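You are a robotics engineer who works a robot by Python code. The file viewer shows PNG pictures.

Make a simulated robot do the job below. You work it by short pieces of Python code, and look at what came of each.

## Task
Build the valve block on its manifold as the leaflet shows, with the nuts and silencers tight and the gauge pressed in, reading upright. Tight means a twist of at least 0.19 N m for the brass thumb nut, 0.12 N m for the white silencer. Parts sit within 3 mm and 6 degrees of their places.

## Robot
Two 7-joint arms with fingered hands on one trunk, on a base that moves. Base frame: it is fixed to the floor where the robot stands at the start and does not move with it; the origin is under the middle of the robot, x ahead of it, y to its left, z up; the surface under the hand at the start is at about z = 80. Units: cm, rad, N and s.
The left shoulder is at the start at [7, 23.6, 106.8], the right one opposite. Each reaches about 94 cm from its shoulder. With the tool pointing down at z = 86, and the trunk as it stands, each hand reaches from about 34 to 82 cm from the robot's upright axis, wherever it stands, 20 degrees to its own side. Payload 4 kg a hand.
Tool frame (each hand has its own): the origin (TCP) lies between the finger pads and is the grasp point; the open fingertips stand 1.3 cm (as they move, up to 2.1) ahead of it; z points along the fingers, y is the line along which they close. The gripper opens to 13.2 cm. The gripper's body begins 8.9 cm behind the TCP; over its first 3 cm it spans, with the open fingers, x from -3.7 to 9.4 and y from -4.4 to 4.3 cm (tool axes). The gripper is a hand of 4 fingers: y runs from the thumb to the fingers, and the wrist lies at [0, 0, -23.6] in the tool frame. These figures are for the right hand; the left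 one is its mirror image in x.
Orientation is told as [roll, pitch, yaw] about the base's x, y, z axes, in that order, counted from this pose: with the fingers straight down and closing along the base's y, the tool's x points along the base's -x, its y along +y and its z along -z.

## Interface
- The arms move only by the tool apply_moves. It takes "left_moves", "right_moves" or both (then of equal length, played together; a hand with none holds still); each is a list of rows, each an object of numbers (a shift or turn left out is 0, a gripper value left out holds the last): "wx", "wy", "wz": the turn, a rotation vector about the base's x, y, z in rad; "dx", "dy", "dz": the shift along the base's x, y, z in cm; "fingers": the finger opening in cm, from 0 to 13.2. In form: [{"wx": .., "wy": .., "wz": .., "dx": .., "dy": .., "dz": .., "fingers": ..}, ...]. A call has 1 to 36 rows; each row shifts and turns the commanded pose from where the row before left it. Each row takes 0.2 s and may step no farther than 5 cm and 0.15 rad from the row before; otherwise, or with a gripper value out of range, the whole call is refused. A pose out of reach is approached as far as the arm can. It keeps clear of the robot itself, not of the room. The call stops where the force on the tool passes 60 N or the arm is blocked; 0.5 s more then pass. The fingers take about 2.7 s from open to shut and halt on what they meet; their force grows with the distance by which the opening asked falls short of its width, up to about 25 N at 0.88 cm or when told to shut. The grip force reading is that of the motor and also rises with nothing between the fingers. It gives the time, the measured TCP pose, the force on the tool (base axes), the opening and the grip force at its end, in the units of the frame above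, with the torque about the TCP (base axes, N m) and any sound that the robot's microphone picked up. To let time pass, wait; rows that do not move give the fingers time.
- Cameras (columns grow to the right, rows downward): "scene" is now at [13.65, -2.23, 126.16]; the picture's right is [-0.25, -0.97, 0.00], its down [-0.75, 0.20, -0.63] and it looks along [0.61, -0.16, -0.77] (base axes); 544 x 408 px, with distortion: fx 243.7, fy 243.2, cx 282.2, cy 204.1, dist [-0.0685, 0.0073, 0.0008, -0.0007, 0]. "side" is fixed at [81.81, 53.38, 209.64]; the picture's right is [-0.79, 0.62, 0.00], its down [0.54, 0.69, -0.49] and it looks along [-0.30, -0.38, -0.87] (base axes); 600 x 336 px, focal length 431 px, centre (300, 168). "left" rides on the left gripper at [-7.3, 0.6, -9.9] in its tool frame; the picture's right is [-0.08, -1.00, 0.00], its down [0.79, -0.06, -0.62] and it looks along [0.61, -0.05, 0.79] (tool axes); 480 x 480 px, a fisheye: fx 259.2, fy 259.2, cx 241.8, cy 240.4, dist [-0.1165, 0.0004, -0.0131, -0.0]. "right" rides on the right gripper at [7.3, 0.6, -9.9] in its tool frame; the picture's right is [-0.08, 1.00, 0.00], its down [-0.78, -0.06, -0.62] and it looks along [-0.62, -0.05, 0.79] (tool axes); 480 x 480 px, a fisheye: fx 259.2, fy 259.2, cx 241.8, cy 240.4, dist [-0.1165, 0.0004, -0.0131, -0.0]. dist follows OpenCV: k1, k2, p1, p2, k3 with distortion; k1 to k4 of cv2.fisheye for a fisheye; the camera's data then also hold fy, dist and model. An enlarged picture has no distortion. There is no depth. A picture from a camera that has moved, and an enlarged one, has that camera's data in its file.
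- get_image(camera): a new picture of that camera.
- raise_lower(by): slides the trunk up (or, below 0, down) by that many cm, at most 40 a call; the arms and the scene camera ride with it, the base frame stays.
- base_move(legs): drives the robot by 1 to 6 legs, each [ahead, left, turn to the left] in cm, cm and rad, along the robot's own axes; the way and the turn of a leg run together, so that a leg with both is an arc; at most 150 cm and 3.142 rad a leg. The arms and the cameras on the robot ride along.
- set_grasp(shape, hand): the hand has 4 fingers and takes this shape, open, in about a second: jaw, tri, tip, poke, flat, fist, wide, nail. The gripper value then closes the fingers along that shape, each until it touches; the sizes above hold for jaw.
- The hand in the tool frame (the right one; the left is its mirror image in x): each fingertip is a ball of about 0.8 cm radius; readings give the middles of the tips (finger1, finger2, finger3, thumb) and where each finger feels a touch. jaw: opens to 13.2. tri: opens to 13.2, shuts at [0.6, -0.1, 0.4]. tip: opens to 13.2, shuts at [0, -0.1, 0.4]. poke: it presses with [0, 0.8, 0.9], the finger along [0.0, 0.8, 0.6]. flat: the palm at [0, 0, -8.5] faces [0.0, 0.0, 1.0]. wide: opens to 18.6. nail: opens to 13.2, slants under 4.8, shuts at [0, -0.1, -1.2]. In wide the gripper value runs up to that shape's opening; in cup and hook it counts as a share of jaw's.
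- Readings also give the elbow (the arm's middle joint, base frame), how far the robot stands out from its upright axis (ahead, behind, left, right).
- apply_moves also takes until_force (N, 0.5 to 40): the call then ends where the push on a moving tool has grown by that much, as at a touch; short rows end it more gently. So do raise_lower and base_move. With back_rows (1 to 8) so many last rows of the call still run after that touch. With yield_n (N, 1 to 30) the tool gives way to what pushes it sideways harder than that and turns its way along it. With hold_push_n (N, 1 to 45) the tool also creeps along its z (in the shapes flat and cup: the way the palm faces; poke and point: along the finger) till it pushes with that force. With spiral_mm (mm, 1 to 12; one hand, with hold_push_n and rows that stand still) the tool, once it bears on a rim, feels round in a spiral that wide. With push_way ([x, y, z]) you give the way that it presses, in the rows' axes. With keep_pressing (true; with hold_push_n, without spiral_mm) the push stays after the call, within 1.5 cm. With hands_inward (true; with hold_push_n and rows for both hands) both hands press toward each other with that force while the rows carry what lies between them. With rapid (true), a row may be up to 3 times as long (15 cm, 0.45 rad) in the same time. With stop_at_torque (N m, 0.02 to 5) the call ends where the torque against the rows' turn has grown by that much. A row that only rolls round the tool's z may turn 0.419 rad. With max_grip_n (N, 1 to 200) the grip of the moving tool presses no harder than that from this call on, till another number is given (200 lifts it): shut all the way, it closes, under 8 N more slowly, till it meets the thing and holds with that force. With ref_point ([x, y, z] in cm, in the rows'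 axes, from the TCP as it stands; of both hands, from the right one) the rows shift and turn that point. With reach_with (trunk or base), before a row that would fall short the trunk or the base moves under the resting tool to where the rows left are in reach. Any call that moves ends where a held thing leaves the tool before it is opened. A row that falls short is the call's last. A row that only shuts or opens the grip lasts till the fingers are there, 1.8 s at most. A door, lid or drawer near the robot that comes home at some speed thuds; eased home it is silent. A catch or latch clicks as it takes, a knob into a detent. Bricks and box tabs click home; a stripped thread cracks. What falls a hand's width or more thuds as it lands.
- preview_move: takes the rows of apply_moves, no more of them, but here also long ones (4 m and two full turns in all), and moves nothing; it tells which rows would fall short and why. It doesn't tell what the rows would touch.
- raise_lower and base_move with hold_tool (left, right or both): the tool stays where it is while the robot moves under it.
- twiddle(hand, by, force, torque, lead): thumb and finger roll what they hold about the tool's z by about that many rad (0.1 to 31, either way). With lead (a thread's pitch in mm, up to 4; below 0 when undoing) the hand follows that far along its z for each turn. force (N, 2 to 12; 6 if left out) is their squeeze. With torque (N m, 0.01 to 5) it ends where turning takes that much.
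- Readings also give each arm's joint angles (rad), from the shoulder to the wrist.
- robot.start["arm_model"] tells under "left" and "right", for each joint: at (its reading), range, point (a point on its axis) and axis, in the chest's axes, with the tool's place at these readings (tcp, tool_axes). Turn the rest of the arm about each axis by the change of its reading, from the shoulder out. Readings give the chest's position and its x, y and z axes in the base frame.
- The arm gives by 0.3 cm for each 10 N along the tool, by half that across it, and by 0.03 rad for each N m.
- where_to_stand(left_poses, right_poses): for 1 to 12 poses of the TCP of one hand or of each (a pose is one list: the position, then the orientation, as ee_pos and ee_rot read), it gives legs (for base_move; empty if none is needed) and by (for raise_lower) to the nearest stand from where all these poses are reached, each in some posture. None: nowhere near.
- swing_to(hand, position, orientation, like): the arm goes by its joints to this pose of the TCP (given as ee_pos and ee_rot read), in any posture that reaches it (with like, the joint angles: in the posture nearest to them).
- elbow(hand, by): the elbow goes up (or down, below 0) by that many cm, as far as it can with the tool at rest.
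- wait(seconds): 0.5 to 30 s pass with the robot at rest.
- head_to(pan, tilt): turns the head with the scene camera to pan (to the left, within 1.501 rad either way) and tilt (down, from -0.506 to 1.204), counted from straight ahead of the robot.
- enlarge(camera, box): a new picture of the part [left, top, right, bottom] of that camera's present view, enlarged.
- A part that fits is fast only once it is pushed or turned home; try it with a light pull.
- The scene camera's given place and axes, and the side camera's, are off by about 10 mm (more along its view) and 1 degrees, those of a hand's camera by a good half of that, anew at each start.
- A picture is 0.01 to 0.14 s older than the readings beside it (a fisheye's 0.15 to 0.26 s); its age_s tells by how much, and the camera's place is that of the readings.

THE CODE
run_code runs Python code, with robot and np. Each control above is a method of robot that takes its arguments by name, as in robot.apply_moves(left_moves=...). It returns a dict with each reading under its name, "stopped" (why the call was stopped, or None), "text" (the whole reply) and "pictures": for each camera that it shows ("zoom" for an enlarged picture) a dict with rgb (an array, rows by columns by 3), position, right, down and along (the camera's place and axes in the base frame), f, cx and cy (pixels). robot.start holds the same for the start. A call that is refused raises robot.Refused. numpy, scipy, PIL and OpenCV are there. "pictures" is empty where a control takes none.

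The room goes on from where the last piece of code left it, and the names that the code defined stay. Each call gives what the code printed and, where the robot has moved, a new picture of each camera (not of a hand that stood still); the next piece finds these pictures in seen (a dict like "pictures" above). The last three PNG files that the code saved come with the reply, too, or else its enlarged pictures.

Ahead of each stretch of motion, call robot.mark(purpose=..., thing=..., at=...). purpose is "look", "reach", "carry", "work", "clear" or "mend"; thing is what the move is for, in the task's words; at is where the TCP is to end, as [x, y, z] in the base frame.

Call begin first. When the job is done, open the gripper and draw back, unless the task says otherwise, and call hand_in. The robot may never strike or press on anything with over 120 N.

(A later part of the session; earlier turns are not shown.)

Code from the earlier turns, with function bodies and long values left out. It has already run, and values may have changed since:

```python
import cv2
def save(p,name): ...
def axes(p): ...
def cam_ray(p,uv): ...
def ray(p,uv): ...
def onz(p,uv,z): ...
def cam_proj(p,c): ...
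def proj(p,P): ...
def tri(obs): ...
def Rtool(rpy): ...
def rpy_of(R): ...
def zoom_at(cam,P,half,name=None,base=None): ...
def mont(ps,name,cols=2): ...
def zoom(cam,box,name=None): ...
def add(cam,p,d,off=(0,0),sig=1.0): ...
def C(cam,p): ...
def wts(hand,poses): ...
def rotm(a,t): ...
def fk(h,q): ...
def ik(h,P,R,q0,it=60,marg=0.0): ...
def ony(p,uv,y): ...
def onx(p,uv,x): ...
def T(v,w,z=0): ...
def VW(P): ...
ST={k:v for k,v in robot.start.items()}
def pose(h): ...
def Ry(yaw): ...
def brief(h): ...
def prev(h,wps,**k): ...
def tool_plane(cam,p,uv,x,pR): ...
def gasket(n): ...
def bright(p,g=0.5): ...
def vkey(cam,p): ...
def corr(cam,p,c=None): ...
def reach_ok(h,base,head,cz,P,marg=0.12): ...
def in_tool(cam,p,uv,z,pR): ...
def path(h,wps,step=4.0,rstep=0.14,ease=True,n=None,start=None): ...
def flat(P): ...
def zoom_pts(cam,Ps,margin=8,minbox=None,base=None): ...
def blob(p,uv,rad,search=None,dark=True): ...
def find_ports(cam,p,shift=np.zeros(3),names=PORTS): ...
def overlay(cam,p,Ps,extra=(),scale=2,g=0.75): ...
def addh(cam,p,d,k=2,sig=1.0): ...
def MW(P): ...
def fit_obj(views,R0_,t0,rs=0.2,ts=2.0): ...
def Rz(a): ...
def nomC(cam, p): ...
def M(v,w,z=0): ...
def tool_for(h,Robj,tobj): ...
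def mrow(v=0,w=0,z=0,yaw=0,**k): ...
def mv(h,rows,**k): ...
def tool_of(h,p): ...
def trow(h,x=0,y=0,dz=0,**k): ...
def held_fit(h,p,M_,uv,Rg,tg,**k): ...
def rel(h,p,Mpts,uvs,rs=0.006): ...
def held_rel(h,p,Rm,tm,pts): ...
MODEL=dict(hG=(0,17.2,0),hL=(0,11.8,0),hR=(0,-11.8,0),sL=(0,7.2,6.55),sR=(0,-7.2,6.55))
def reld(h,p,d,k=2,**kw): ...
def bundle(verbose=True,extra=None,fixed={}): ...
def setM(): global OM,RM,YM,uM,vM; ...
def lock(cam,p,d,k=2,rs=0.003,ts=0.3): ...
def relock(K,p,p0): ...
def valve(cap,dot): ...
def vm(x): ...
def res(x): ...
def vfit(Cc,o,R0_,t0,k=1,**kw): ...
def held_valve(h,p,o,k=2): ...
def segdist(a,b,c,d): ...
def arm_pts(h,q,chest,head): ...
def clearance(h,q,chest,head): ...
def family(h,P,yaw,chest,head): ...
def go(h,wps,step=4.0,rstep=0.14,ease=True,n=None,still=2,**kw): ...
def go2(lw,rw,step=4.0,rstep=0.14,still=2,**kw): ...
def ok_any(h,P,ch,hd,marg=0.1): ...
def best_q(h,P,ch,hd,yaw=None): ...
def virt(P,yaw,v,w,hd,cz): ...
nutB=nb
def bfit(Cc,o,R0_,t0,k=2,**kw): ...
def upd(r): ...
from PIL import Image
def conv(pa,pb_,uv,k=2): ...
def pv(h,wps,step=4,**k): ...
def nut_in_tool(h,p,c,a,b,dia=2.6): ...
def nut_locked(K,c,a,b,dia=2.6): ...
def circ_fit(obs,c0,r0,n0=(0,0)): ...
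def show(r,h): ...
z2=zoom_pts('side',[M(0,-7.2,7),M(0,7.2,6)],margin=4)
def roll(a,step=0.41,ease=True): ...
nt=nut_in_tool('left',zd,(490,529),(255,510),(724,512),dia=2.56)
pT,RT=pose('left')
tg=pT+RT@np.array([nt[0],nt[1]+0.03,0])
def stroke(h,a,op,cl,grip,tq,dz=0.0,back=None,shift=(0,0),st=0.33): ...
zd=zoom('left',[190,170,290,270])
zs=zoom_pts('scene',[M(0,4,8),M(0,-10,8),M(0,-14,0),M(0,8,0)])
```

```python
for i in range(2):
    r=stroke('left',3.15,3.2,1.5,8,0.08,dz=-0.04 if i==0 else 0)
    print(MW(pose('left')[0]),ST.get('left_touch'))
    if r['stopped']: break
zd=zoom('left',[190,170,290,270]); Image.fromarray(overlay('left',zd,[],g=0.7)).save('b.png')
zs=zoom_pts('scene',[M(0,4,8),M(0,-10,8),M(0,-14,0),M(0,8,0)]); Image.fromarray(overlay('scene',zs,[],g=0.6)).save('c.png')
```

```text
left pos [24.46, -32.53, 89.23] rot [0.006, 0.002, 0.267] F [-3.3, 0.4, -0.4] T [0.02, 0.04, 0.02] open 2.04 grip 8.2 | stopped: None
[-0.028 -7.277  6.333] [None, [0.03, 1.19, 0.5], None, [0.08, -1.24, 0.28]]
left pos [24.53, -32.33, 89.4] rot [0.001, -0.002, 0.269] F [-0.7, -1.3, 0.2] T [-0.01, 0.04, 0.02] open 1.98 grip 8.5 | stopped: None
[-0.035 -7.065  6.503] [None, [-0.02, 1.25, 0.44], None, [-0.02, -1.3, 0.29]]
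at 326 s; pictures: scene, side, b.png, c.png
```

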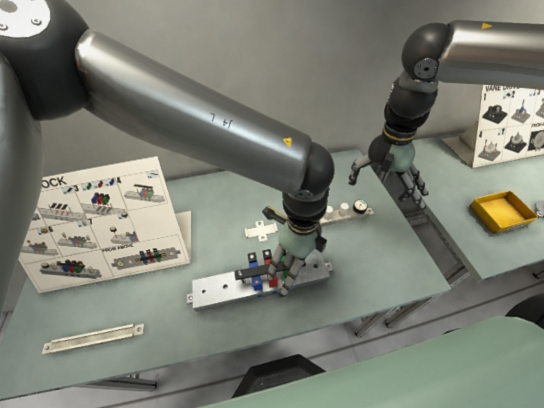

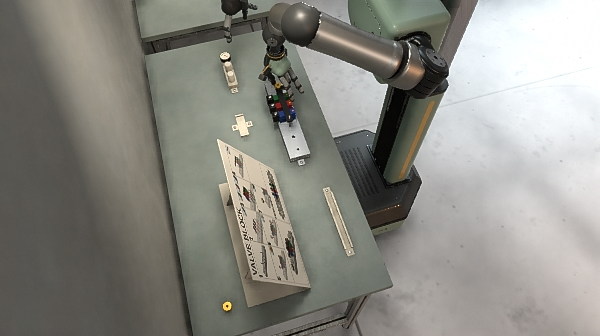

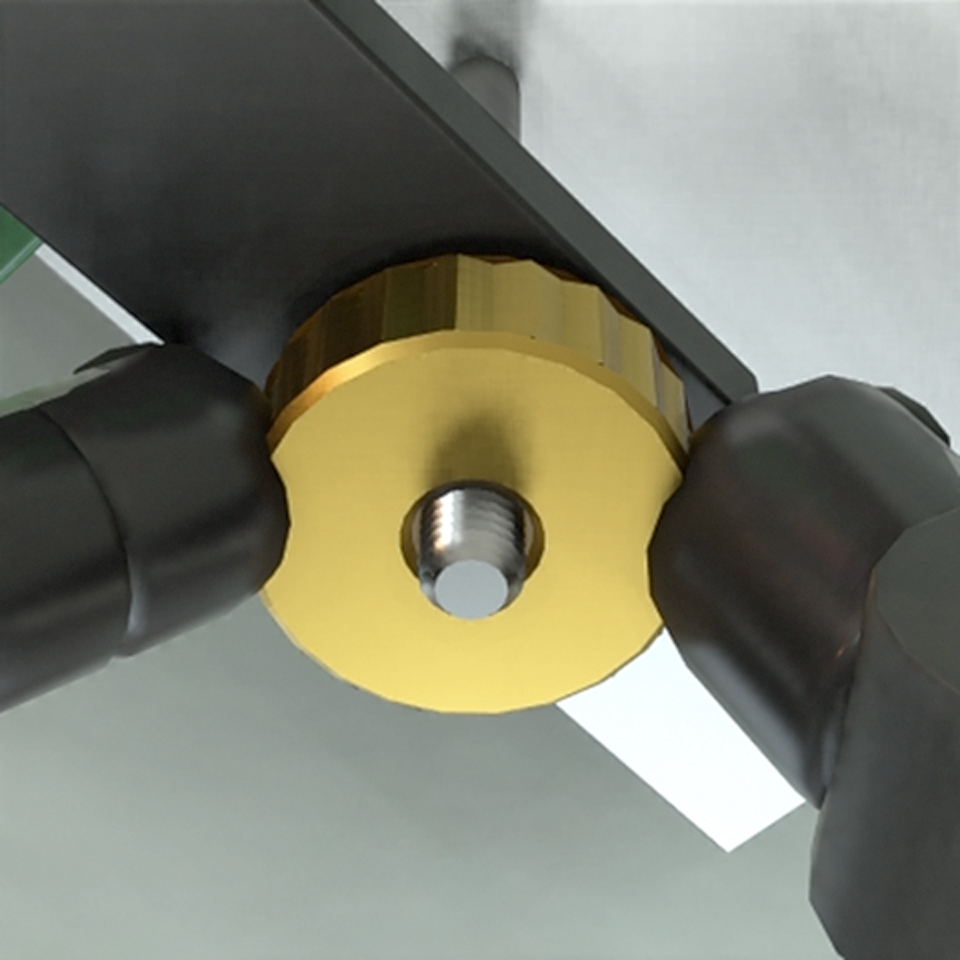

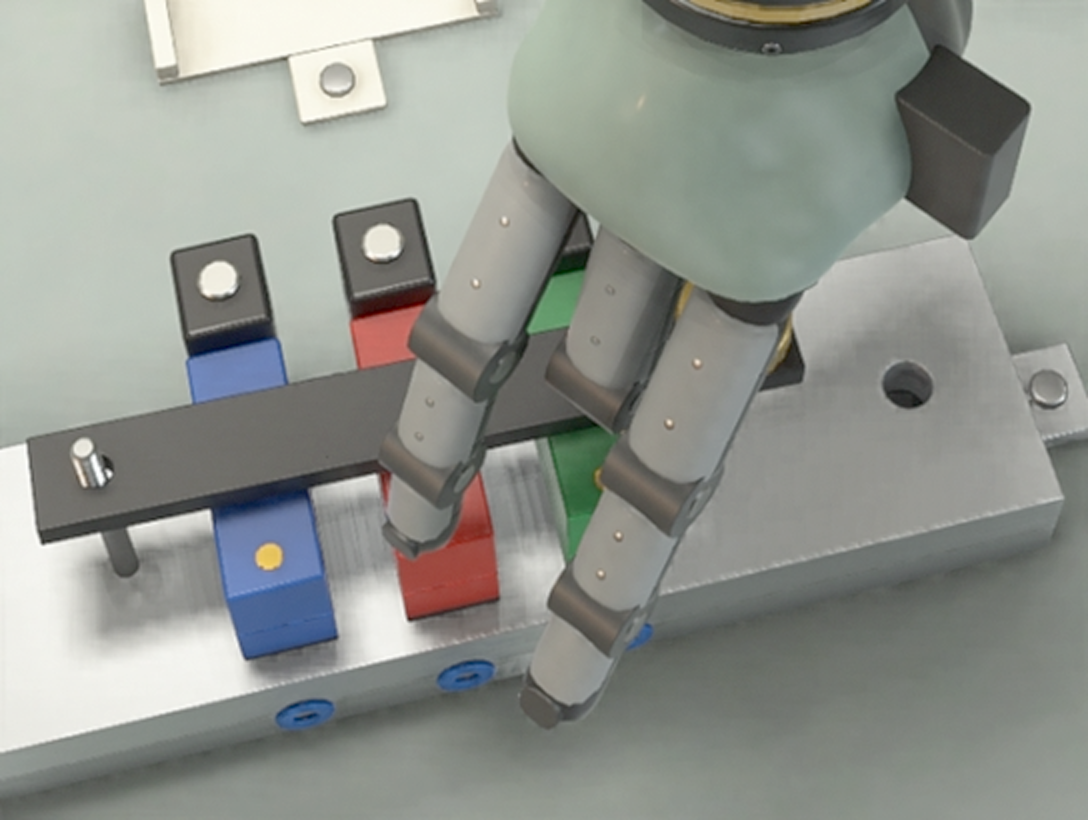

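```python
r=mv('left',roll(3.0,0.33)+[{}],stop_at_torque=0.1); print(MW(pose('left')[0]),ST.get('left_touch'))
zd=zoom('left',[190,170,290,270]); Image.fromarray(overlay('left',zd,[],g=0.7)).save('b.png')
zs=zoom_pts('scene',[M(0,4,8),M(0,-10,8),M(0,-14,0),M(0,8,0)]); Image.fromarray(overlay('scene',zs,[],g=0.6)).save('c.png')
```

```text
left pos [24.39, -32.51, 89.5] rot [-0.004, -0.001, -3.012] F [-2.1, -0.6, 0.2] T [-0.04, 0.01, -0.03] open 1.92 grip 8.2 | stopped: None
[-0.1   -7.284  6.603] [None, [0.08, 1.15, 0.47], None, [-0.02, -1.22, 0.39]]
at 328 s; pictures: scene, left, side, b.png, c.png
```

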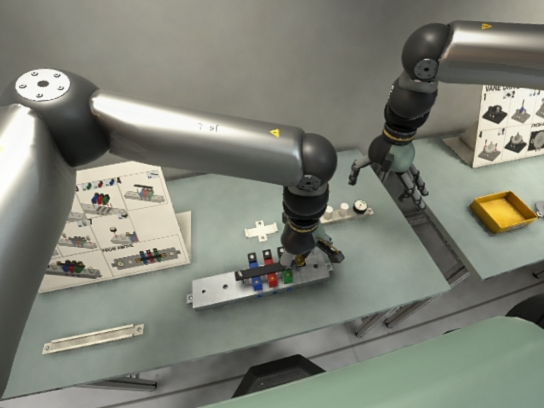

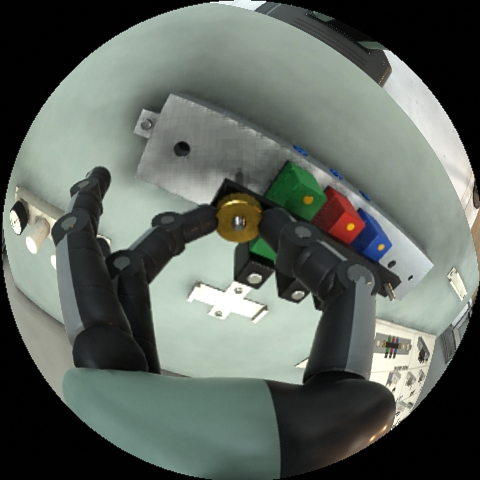

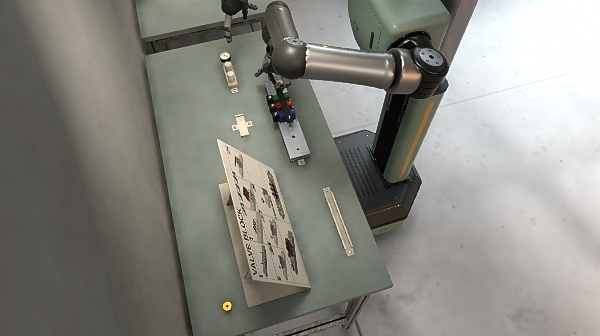

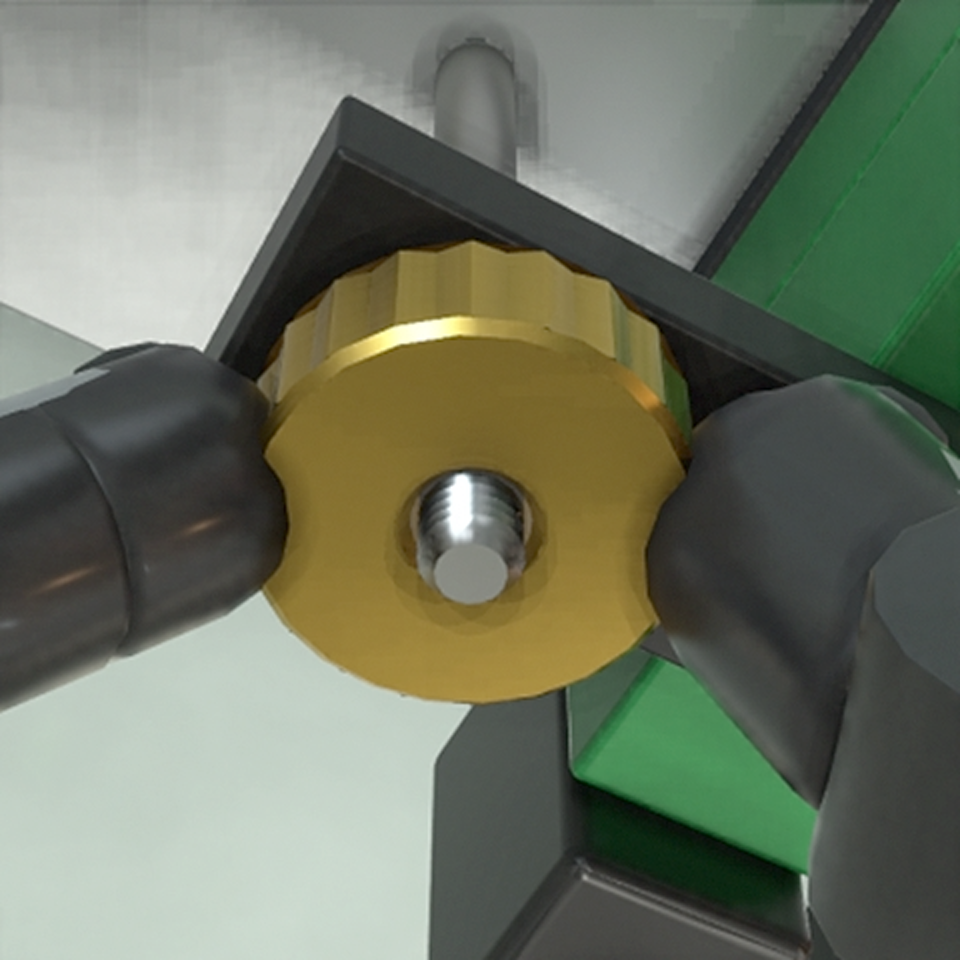

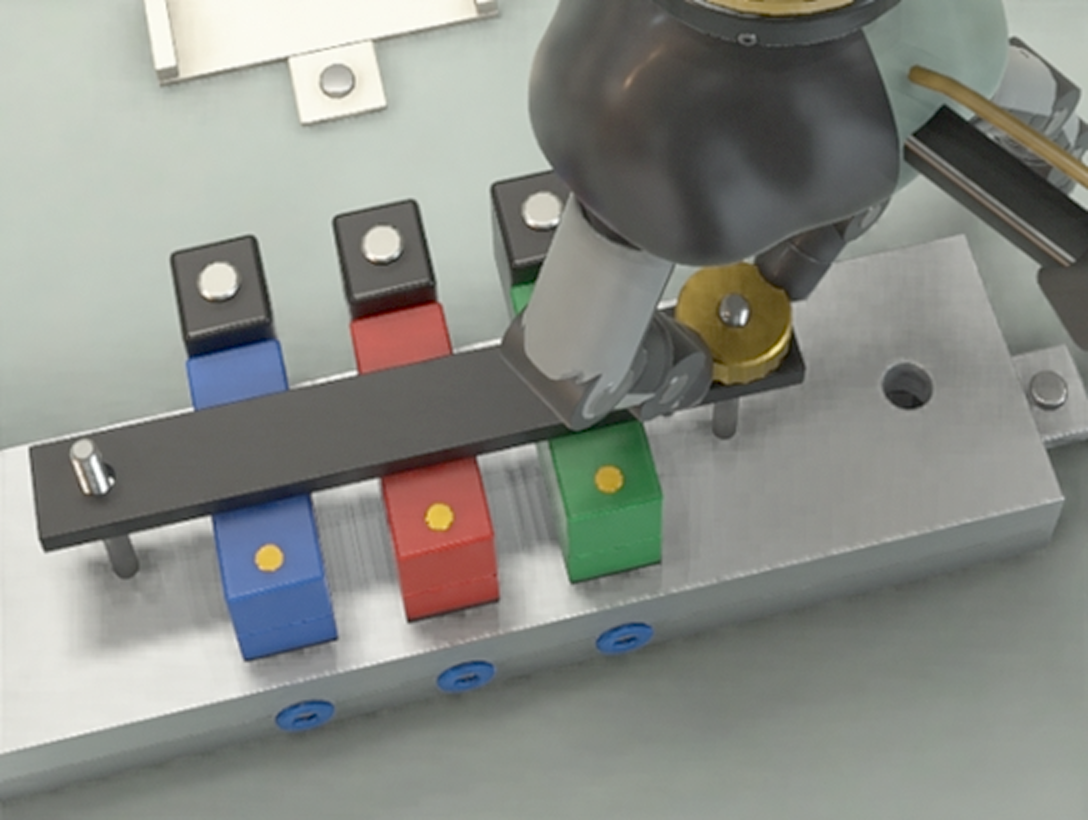

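```python
z2old=z2
z2=zoom_pts('side',[M(0,-7.2,7),M(0,7.2,6)],margin=4)
A=cv2.resize(np.ascontiguousarray(bright(z2old,0.6)[220:336,270:400]),None,fx=5,fy=5,interpolation=cv2.INTER_CUBIC)
B=cv2.resize(np.ascontiguousarray(bright(z2,0.6)[220:336,270:400]),None,fx=5,fy=5,interpolation=cv2.INTER_CUBIC)
Image.fromarray(np.hstack([A,B])).save('b.png')
```

```text
at 328 s; pictures: b.png
```

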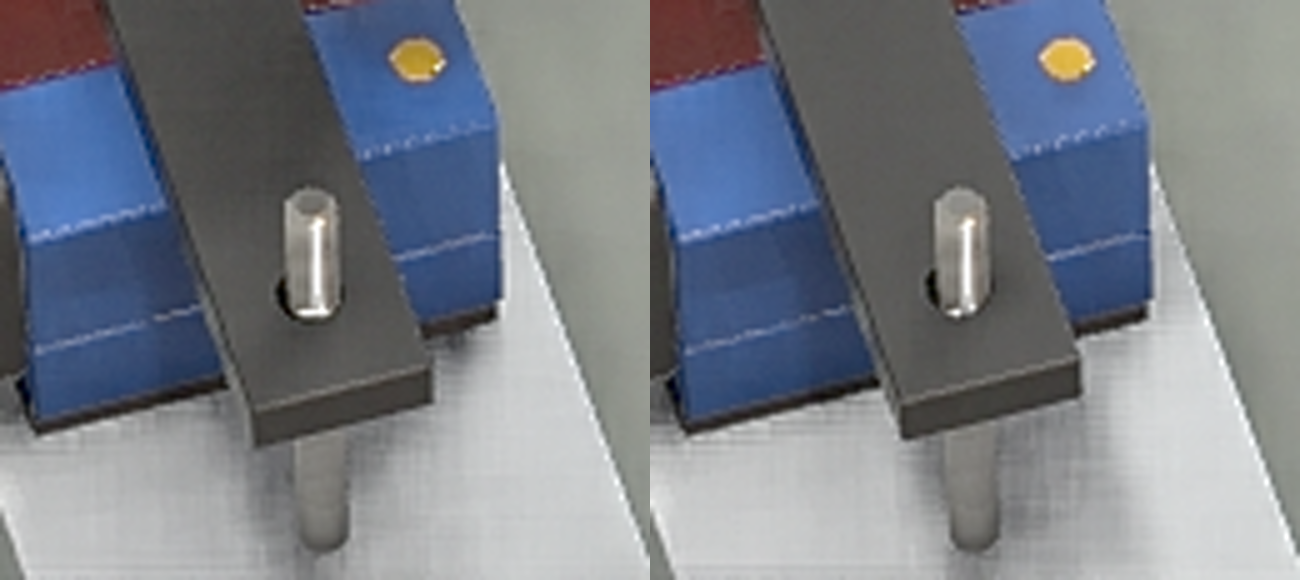

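```python
r=mv('left',roll(0.5,0.2))
robot.mark(purpose='clear',thing='brass thumb nut',at=[float(x) for x in M(0,-7.2,9)])
r=upd(robot.set_grasp(shape='nail',hand='left')); brief('left'); print(ST['left_fingertips'],ST.get('left_touch'))
pT,RT=pose('left')
robot.mark(purpose='reach',thing='second brass thumb nut',at=[float(nutB[0]),float(nutB[1]),79.7])
wps=[(pT+np.array([0,0,2.5]),None,None),(T(45,-18,91.5),Ry(3.25),3.8),(T(55,-14.5,88),Ry(2.77),None)]
t_=pv('left',wps,step=3); print(t_)
if 'every row' in t_:
    r=go('left',wps,step=3)
    ch=np.array(ST['chest position']); q=np.array(ST['left_joint angles']); hd=ST['robot x, y, heading'][2]
    print([round(float(clearance('left',q,ch+T(16.7,23.5)*s/8,hd)),1) for s in range(9)], VW(np.array(ST['robot x, y, heading'])))
zs=zoom_pts('scene',[M(0,10,8),M(0,-10,8),M(0,-12,0),M(0,12,0)]); Image.fromarray(overlay('scene',zs,[],g=0.6)).save('c.png')
zr2=zoom_pts('right',[M(0,-7.2,9),M(0,-7.2,0),M(0,-14.5,0)],margin=10); Image.fromarray(overlay('right',zr2,[M(*MODEL['sL'])],g=0.7)).save('a.png')
```

```text
left pos [24.39, -32.49, 89.51] rot [-0.001, -0.001, -2.513] F [-0.1, -1.8, 0.6] T [-0.02, -0.01, -0.02] open 1.91 grip 8.3 | stopped: None
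left pos [24.42, -32.46, 89.45] rot [-0.003, -0.001, -2.513] F [0.4, -0.1, 0.4] T [0.04, 0.0, -0.01] open 13.21 grip 0.1 | stopped: None
[[-2.37, 10.07, -1.13], [0.03, 7.05, 0.7], [2.26, 9.97, -0.84], [0.02, -7.11, 0.56]] None
every row is in reach
left pos [45.99, -33.5, 87.86] rot [-0.001, -0.003, 2.77] F [-0.2, -0.5, 0.8] T [0.0, 0.0, -0.04] open 3.79 grip 0.0 | stopped: None
[17.7, 14.4, 11.3, 8.4, 5.9, 4.3, 4.1, 5.2, 7.2] [-3.445 -9.568 -0.368]
at 333 s; pictures: scene, left, side, c.png, a.png
```

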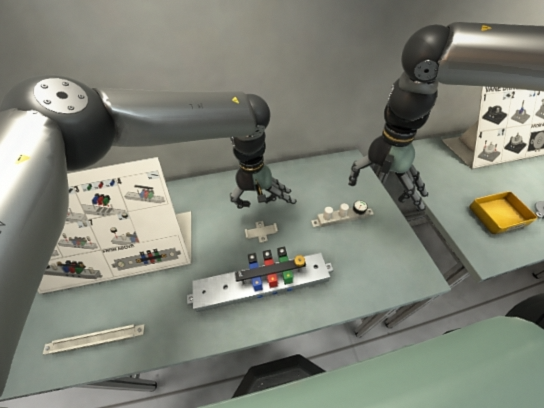

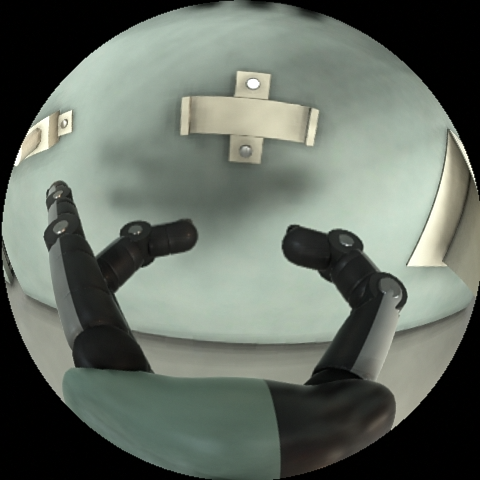

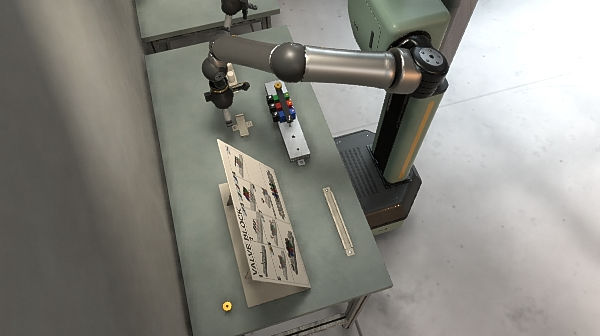

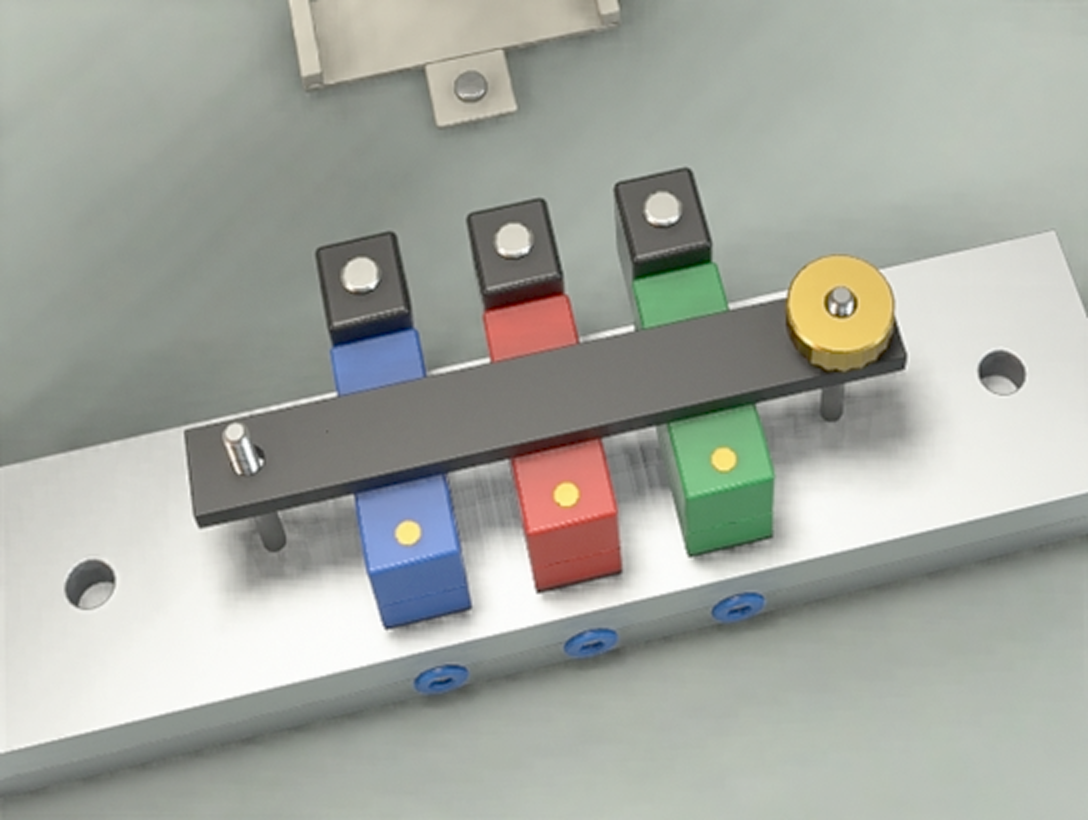

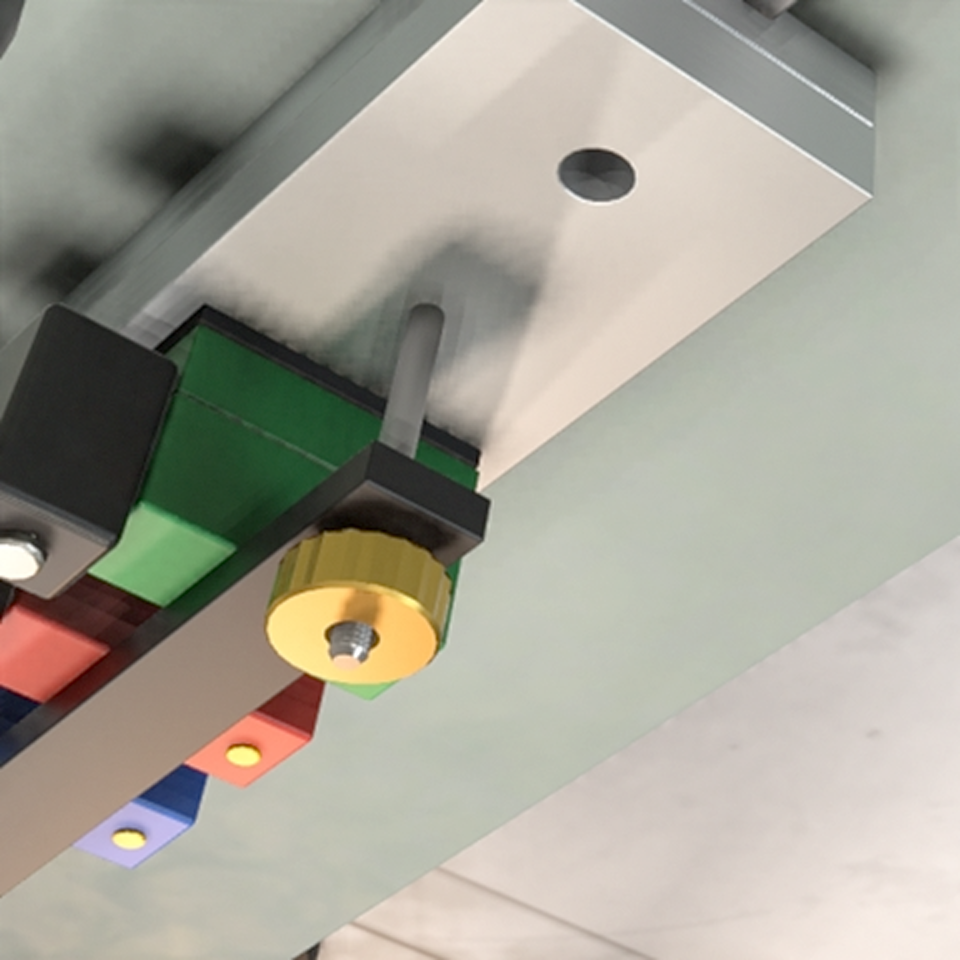

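```python
r=upd(robot.base_move(legs=[[16.8,23.3,0]])); brief('left')
print(VW(np.array(ST['robot x, y, heading'])),VW(pose('left')[0]))
ch=np.array(ST['chest position']); q=np.array(ST['left_joint angles']); hd=ST['robot x, y, heading'][2]
for P in [T(72.5,15,87.5),T(72.5,25,87),T(72.5,35,86.5),T(72.3,43,86),T(70.5,46.5,84.5),T(69.4,47,82.5),T(69.4,47,79.6)]:
    q,ok=ik('left',Rz(hd).T@(P-ch),Rz(hd).T@Ry(2.77),q); print(VW(P),ok,round(clearance('left',q,ch,hd),1),q.round(2))
```

```text
left pos [69.78, -17.6, 87.72] rot [-0.003, -0.001, 2.772] F [0.2, -1.0, -0.3] T [0.02, -0.03, -0.03] open 3.75 grip 0.1 | stopped: None
[12.603 13.663 -0.365] [71.39   9.084 87.72 ]
[72.5 15.  87.5] True 8.2 [ 1.84 -0.01 -2.22  1.25 -1.02  0.45  1.29]
[72.5 25.  87. ] True 8.3 [ 1.88  0.22 -2.27  1.42 -0.98  0.39  1.2 ]
[72.5 35.  86.5] True 8.3 [ 1.91  0.41 -2.36  1.48 -0.95  0.37  1.06]
[72.3 43.  86. ] True 8.1 [ 1.94  0.54 -2.45  1.48 -0.92  0.37  0.92]
[70.5 46.5 84.5] True 6.3 [ 1.95  0.62 -2.49  1.52 -0.89  0.33  0.87]
[69.4 47.  82.5] True 4.9 [ 1.92  0.64 -2.5   1.55 -0.87  0.29  0.87]
[69.4 47.  79.6] True 4.2 [ 1.85  0.63 -2.5   1.51 -0.82  0.27  0.87]
at 336 s; pictures: scene, right, left, side
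```

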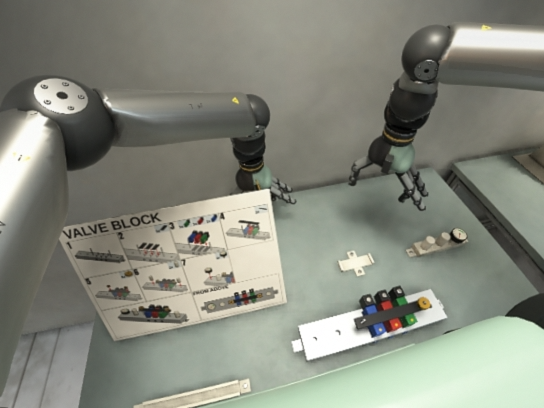

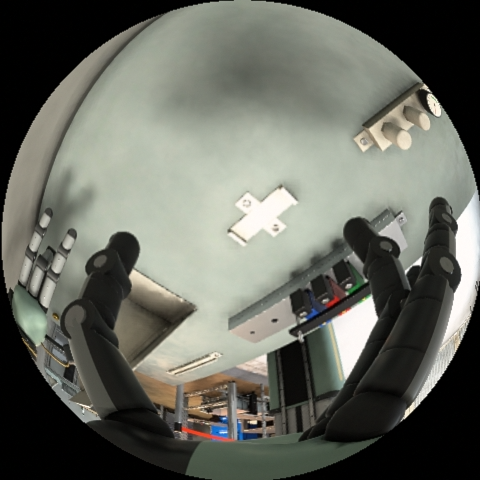

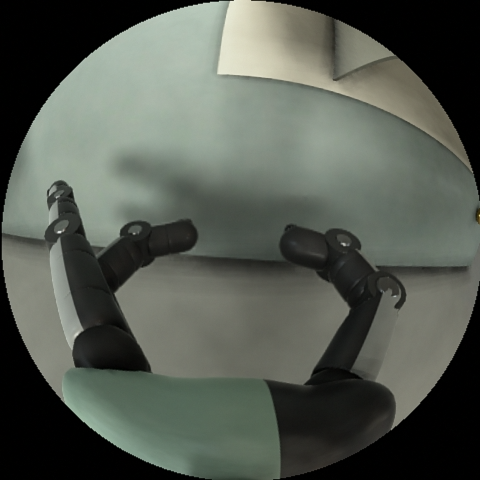

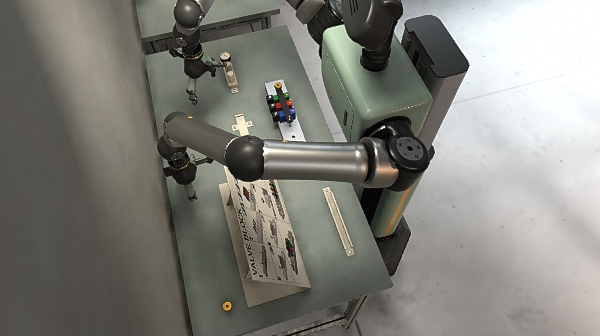

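```python
wps=[(T(72.3,14,87.5),None,None),(T(72.3,40,86),None,None),(T(70.5,46.3,84.5),None,None),(np.array([nutB[0],nutB[1],82.3]),None,None)]
t_=pv('left',wps+[(np.array([nutB[0],nutB[1],79.6]),None,None)],step=3); print(t_)
if 'every row' in t_:
    r=go('left',wps,step=3,still=3)
    ch=np.array(ST['chest position']); q=np.array(ST['left_joint angles']); print(clearance('left',q,ch,hd),ST['left_fingertips'])
    zn=zoom('left',[180,160,300,280]); Image.fromarray(overlay('left',zn,[nutB],g=0.8)).save('a.png')
```

```text
every row is in reach
left pos [81.76, 18.28, 82.47] rot [-0.001, -0.001, 2.772] F [-0.4, 0.3, -0.5] T [0.0, 0.0, 0.0] open 3.75 grip 0.0 | stopped: None
4.936320125977893 [[-2.32, 10.09, -0.98], [0.02, 2.64, -1.04], [2.28, 10.17, -1.05], [0.01, -2.88, -1.22]]
at 341 s; pictures: scene, left, side, a.png
```

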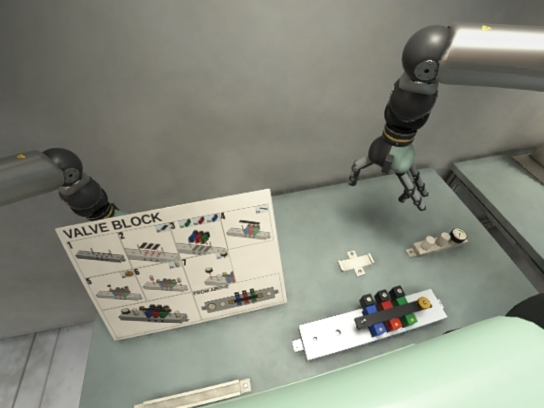

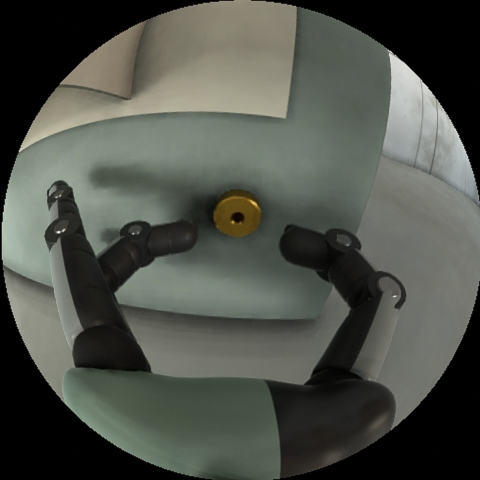

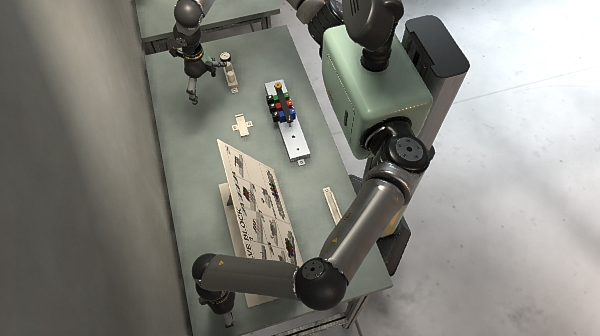

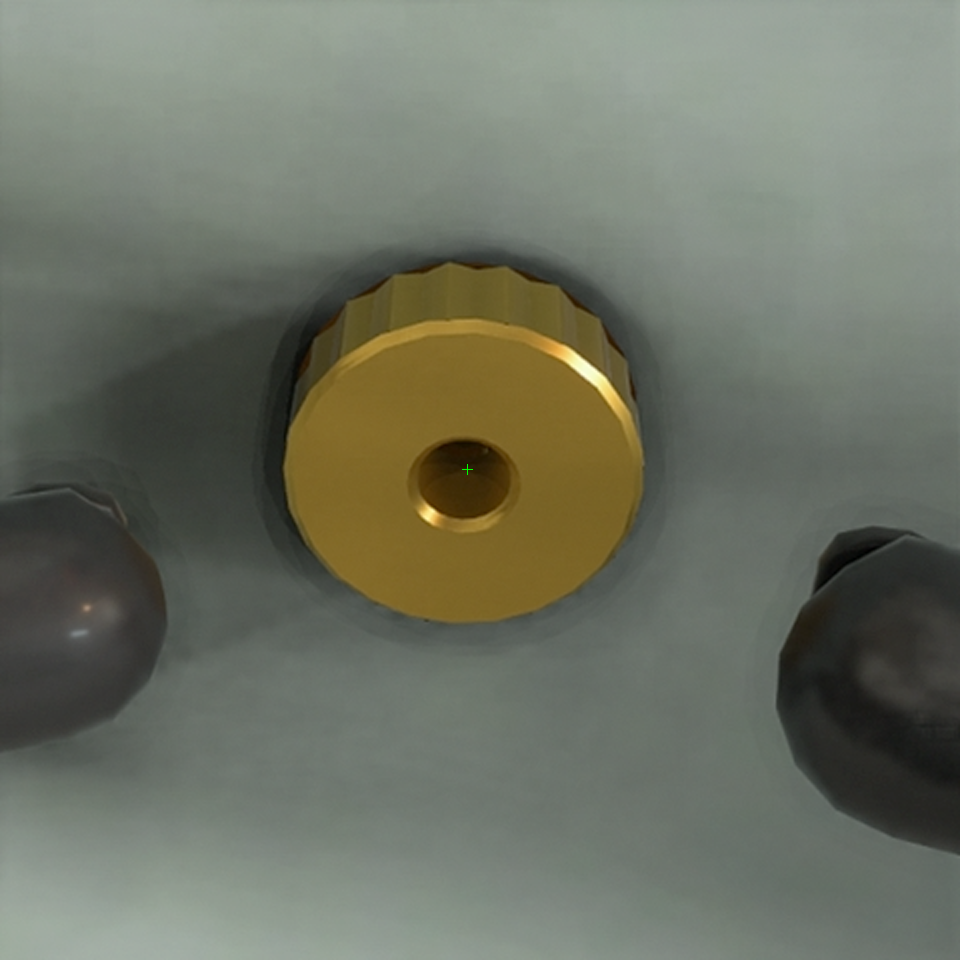

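```python
nt=nut_in_tool('left',zn,(464,484),(283,470),(644,472)); print(nt)
dz=-(nt[2]+1.33)
rows=[trow('left',(nt[0]-0.0)*0.6,(nt[1]+0.06)*0.6,dz*0.25),trow('left',nt[0]*0.4,(nt[1]+0.06)*0.4,dz*0.35),trow('left',0,0,dz*0.28),trow('left',0,0,dz*0.12),{},{}]
r=mv('left',rows,until_force=3)
zn2=zoom('left',[180,180,300,300]); pt2,Rt2=tool_of('left',zn2)
Image.fromarray(overlay('left',zn2,[pt2+Rt2@np.array(t) for t in ST['left_fingertips'][1::2]]+[pt2+Rt2@np.array([0,-0.08,-1.35])],g=0.8)).save('a.png')
```

```text
[0.15  0.041 1.179]
left pos [81.84, 18.28, 79.93] rot [-0.003, -0.001, 2.772] F [-0.5, 0.1, 0.2] T [0.0, 0.03, 0.02] open 3.75 grip 0.0 | stopped: None
at 342 s; pictures: scene, left, side, a.png
```

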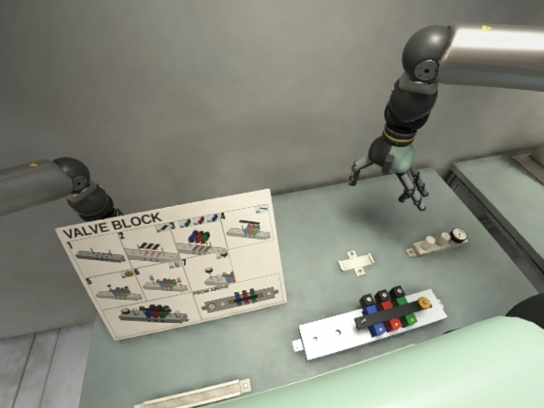

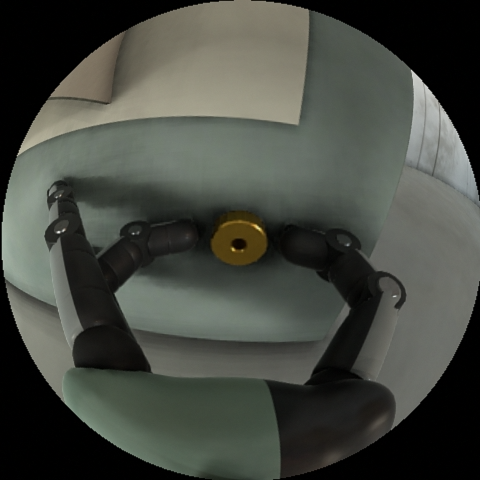

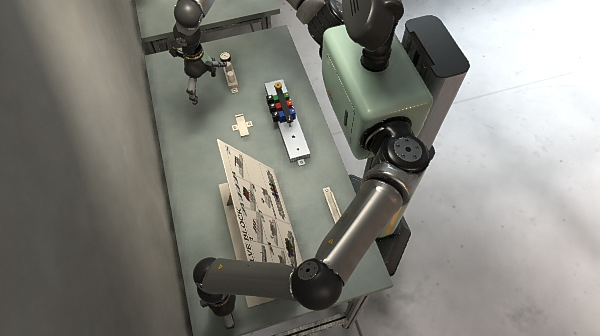

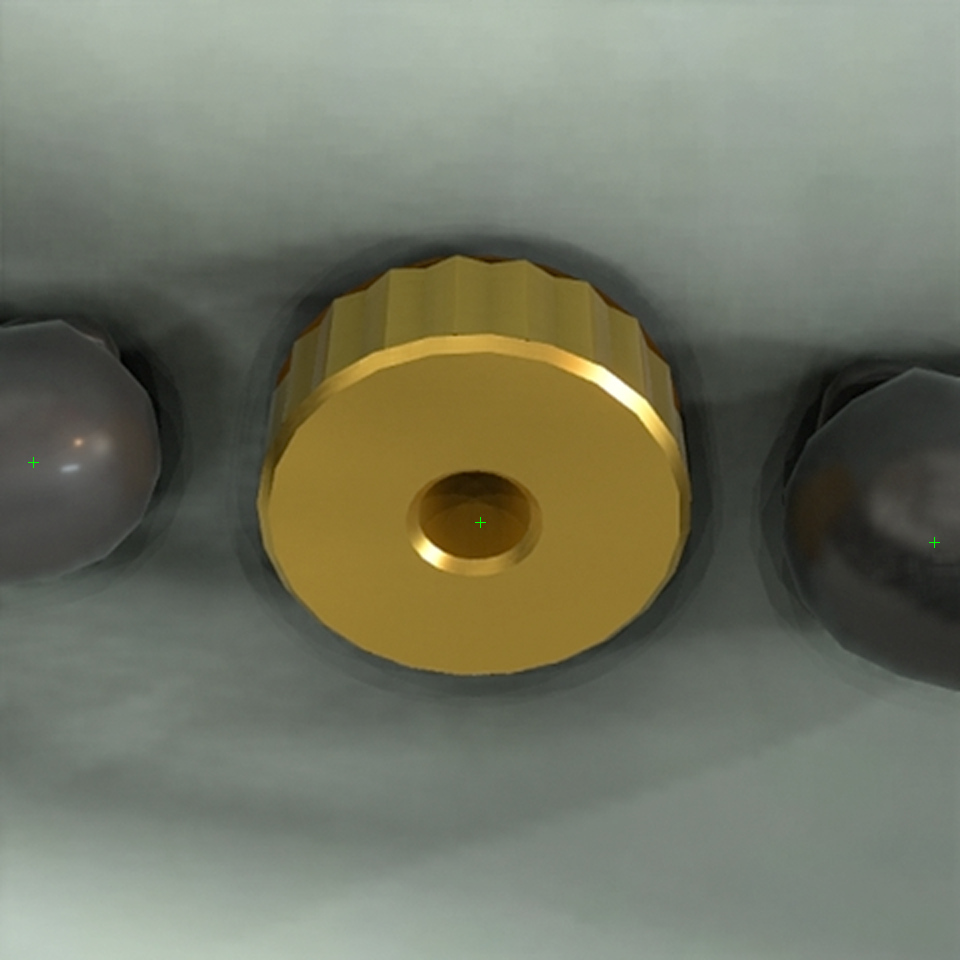

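```python
print(nut_in_tool('left',zn2,(474,523),(258,503),(692,506)))
r=mv('left',[trow('left',0.04,0.0,-0.05),{},dict(fingers=0),{},{}],hold_push_n=3,max_grip_n=6)
print(ST['left_fingertips'],ST.get('left_touch'))
if 2.0<ST['left_opening']<2.5 and ST['left_gripper_force']>4.5:
    robot.mark(purpose='carry',thing='second brass thumb nut',at=[float(x) for x in M(0,7.2,4.9)])
    r=mv('left',[dict(dz=0.5),dict(dz=0.8),dict(dz=0.8),{},{}])
    print(ST['left_fingertips'],ST.get('left_touch'))
zn3=zoom('left',[180,180,300,300]); Image.fromarray(overlay('left',zn3,[],g=0.8)).save('a.png')
```

```text
[-0.008 -0.041 -1.365]
left pos [81.81, 18.14, 79.71] rot [0.004, -0.002, 2.77] F [-1.7, -1.7, 4.4] T [-0.39, 0.15, -0.05] open 2.17 grip 5.5 | stopped: None
[[-2.33, 9.92, -0.9], [0.0, 1.71, -1.14], [2.33, 9.9, -0.91], [-0.01, -2.33, -1.3]] [[-2.27, 9.92, -0.23], [-0.1, 1.08, -1.1], [2.26, 9.98, -0.19], [-0.15, -1.5, -1.27]]
left pos [81.83, 18.46, 81.69] rot [0.001, -0.001, 2.772] F [-0.6, 0.3, -0.3] T [0.01, 0.0, -0.01] open 2.05 grip 2.9 | stopped: None
[[-2.36, 9.07, -0.2], [0.04, 1.69, -0.96], [2.31, 8.76, -0.11], [-0.02, -2.2, -1.26]] [None, [-0.07, 1.06, -1.11], None, [-0.12, -1.43, -1.2]]
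at 345 s; pictures: scene, left, side, a.png
```

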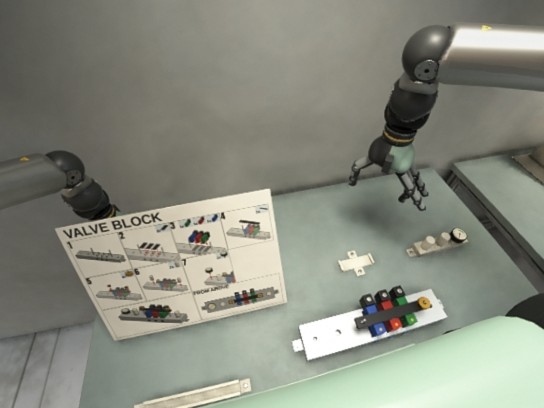

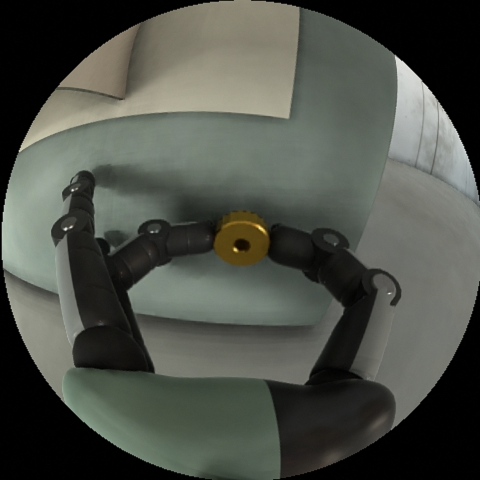

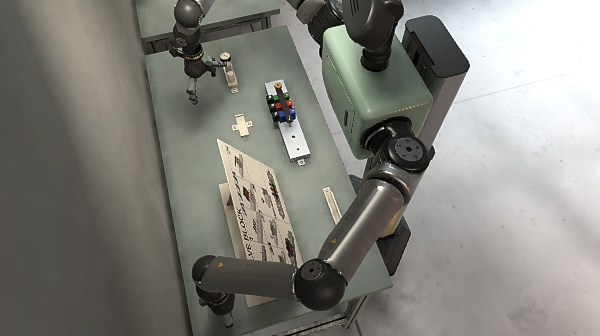

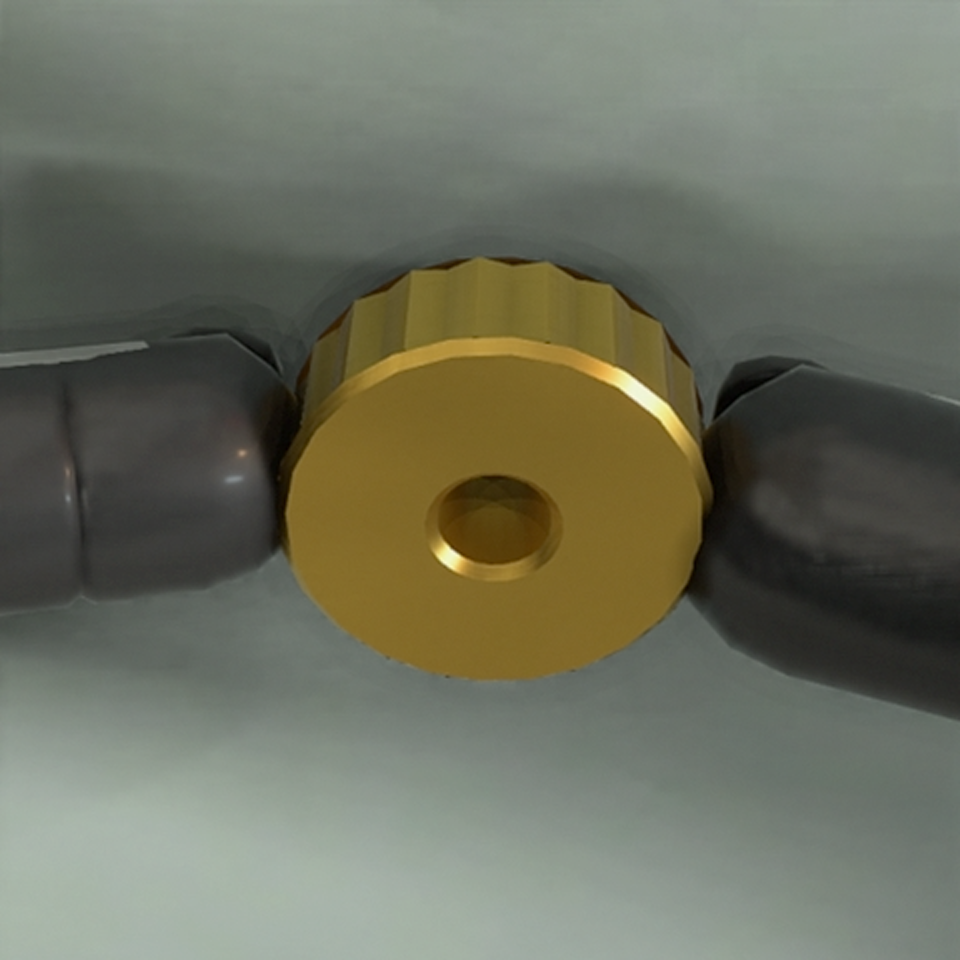

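```python
wps=[(T(70.3,46.5,83.8),None,None),(T(72.3,42,85),None,None),(T(72.3,14,87),None,None),(T(72.0,8.5,87.7),None,None)]
t_=pv('left',wps,step=2.8); print(t_)
if 'every row' in t_:
    r=go('left',wps,step=2.8,still=1)
    print(ST['left_fingertips'],ST.get('left_touch'))
    ch=np.array(ST['chest position']); q=np.array(ST['left_joint angles'])
    print([round(float(clearance('left',q,ch+T(-16.5,-23.0)*s/8,hd)),1) for s in range(9)])
    zn3=zoom('left',[180,180,300,300]); Image.fromarray(overlay('left',zn3,[],g=0.8)).save('a.png')
```

```text
every row is in reach
left pos [69.99, -18.57, 87.57] rot [-0.001, -0.001, 2.772] F [0.4, -1.3, -0.1] T [-0.01, 0.0, 0.01] open 2.06 grip 2.6 | stopped: None
[[-2.25, 9.05, -0.36], [0.04, 1.69, -0.96], [2.3, 8.95, -0.37], [-0.02, -2.2, -1.26]] [None, [-0.09, 1.2, -1.04], None, [-0.11, -1.5, -1.14]]
[7.6, 5.7, 4.6, 4.8, 6.3, 8.6, 11.3, 14.4, 17.5]
at 349 s; pictures: scene, left, side, a.png
```

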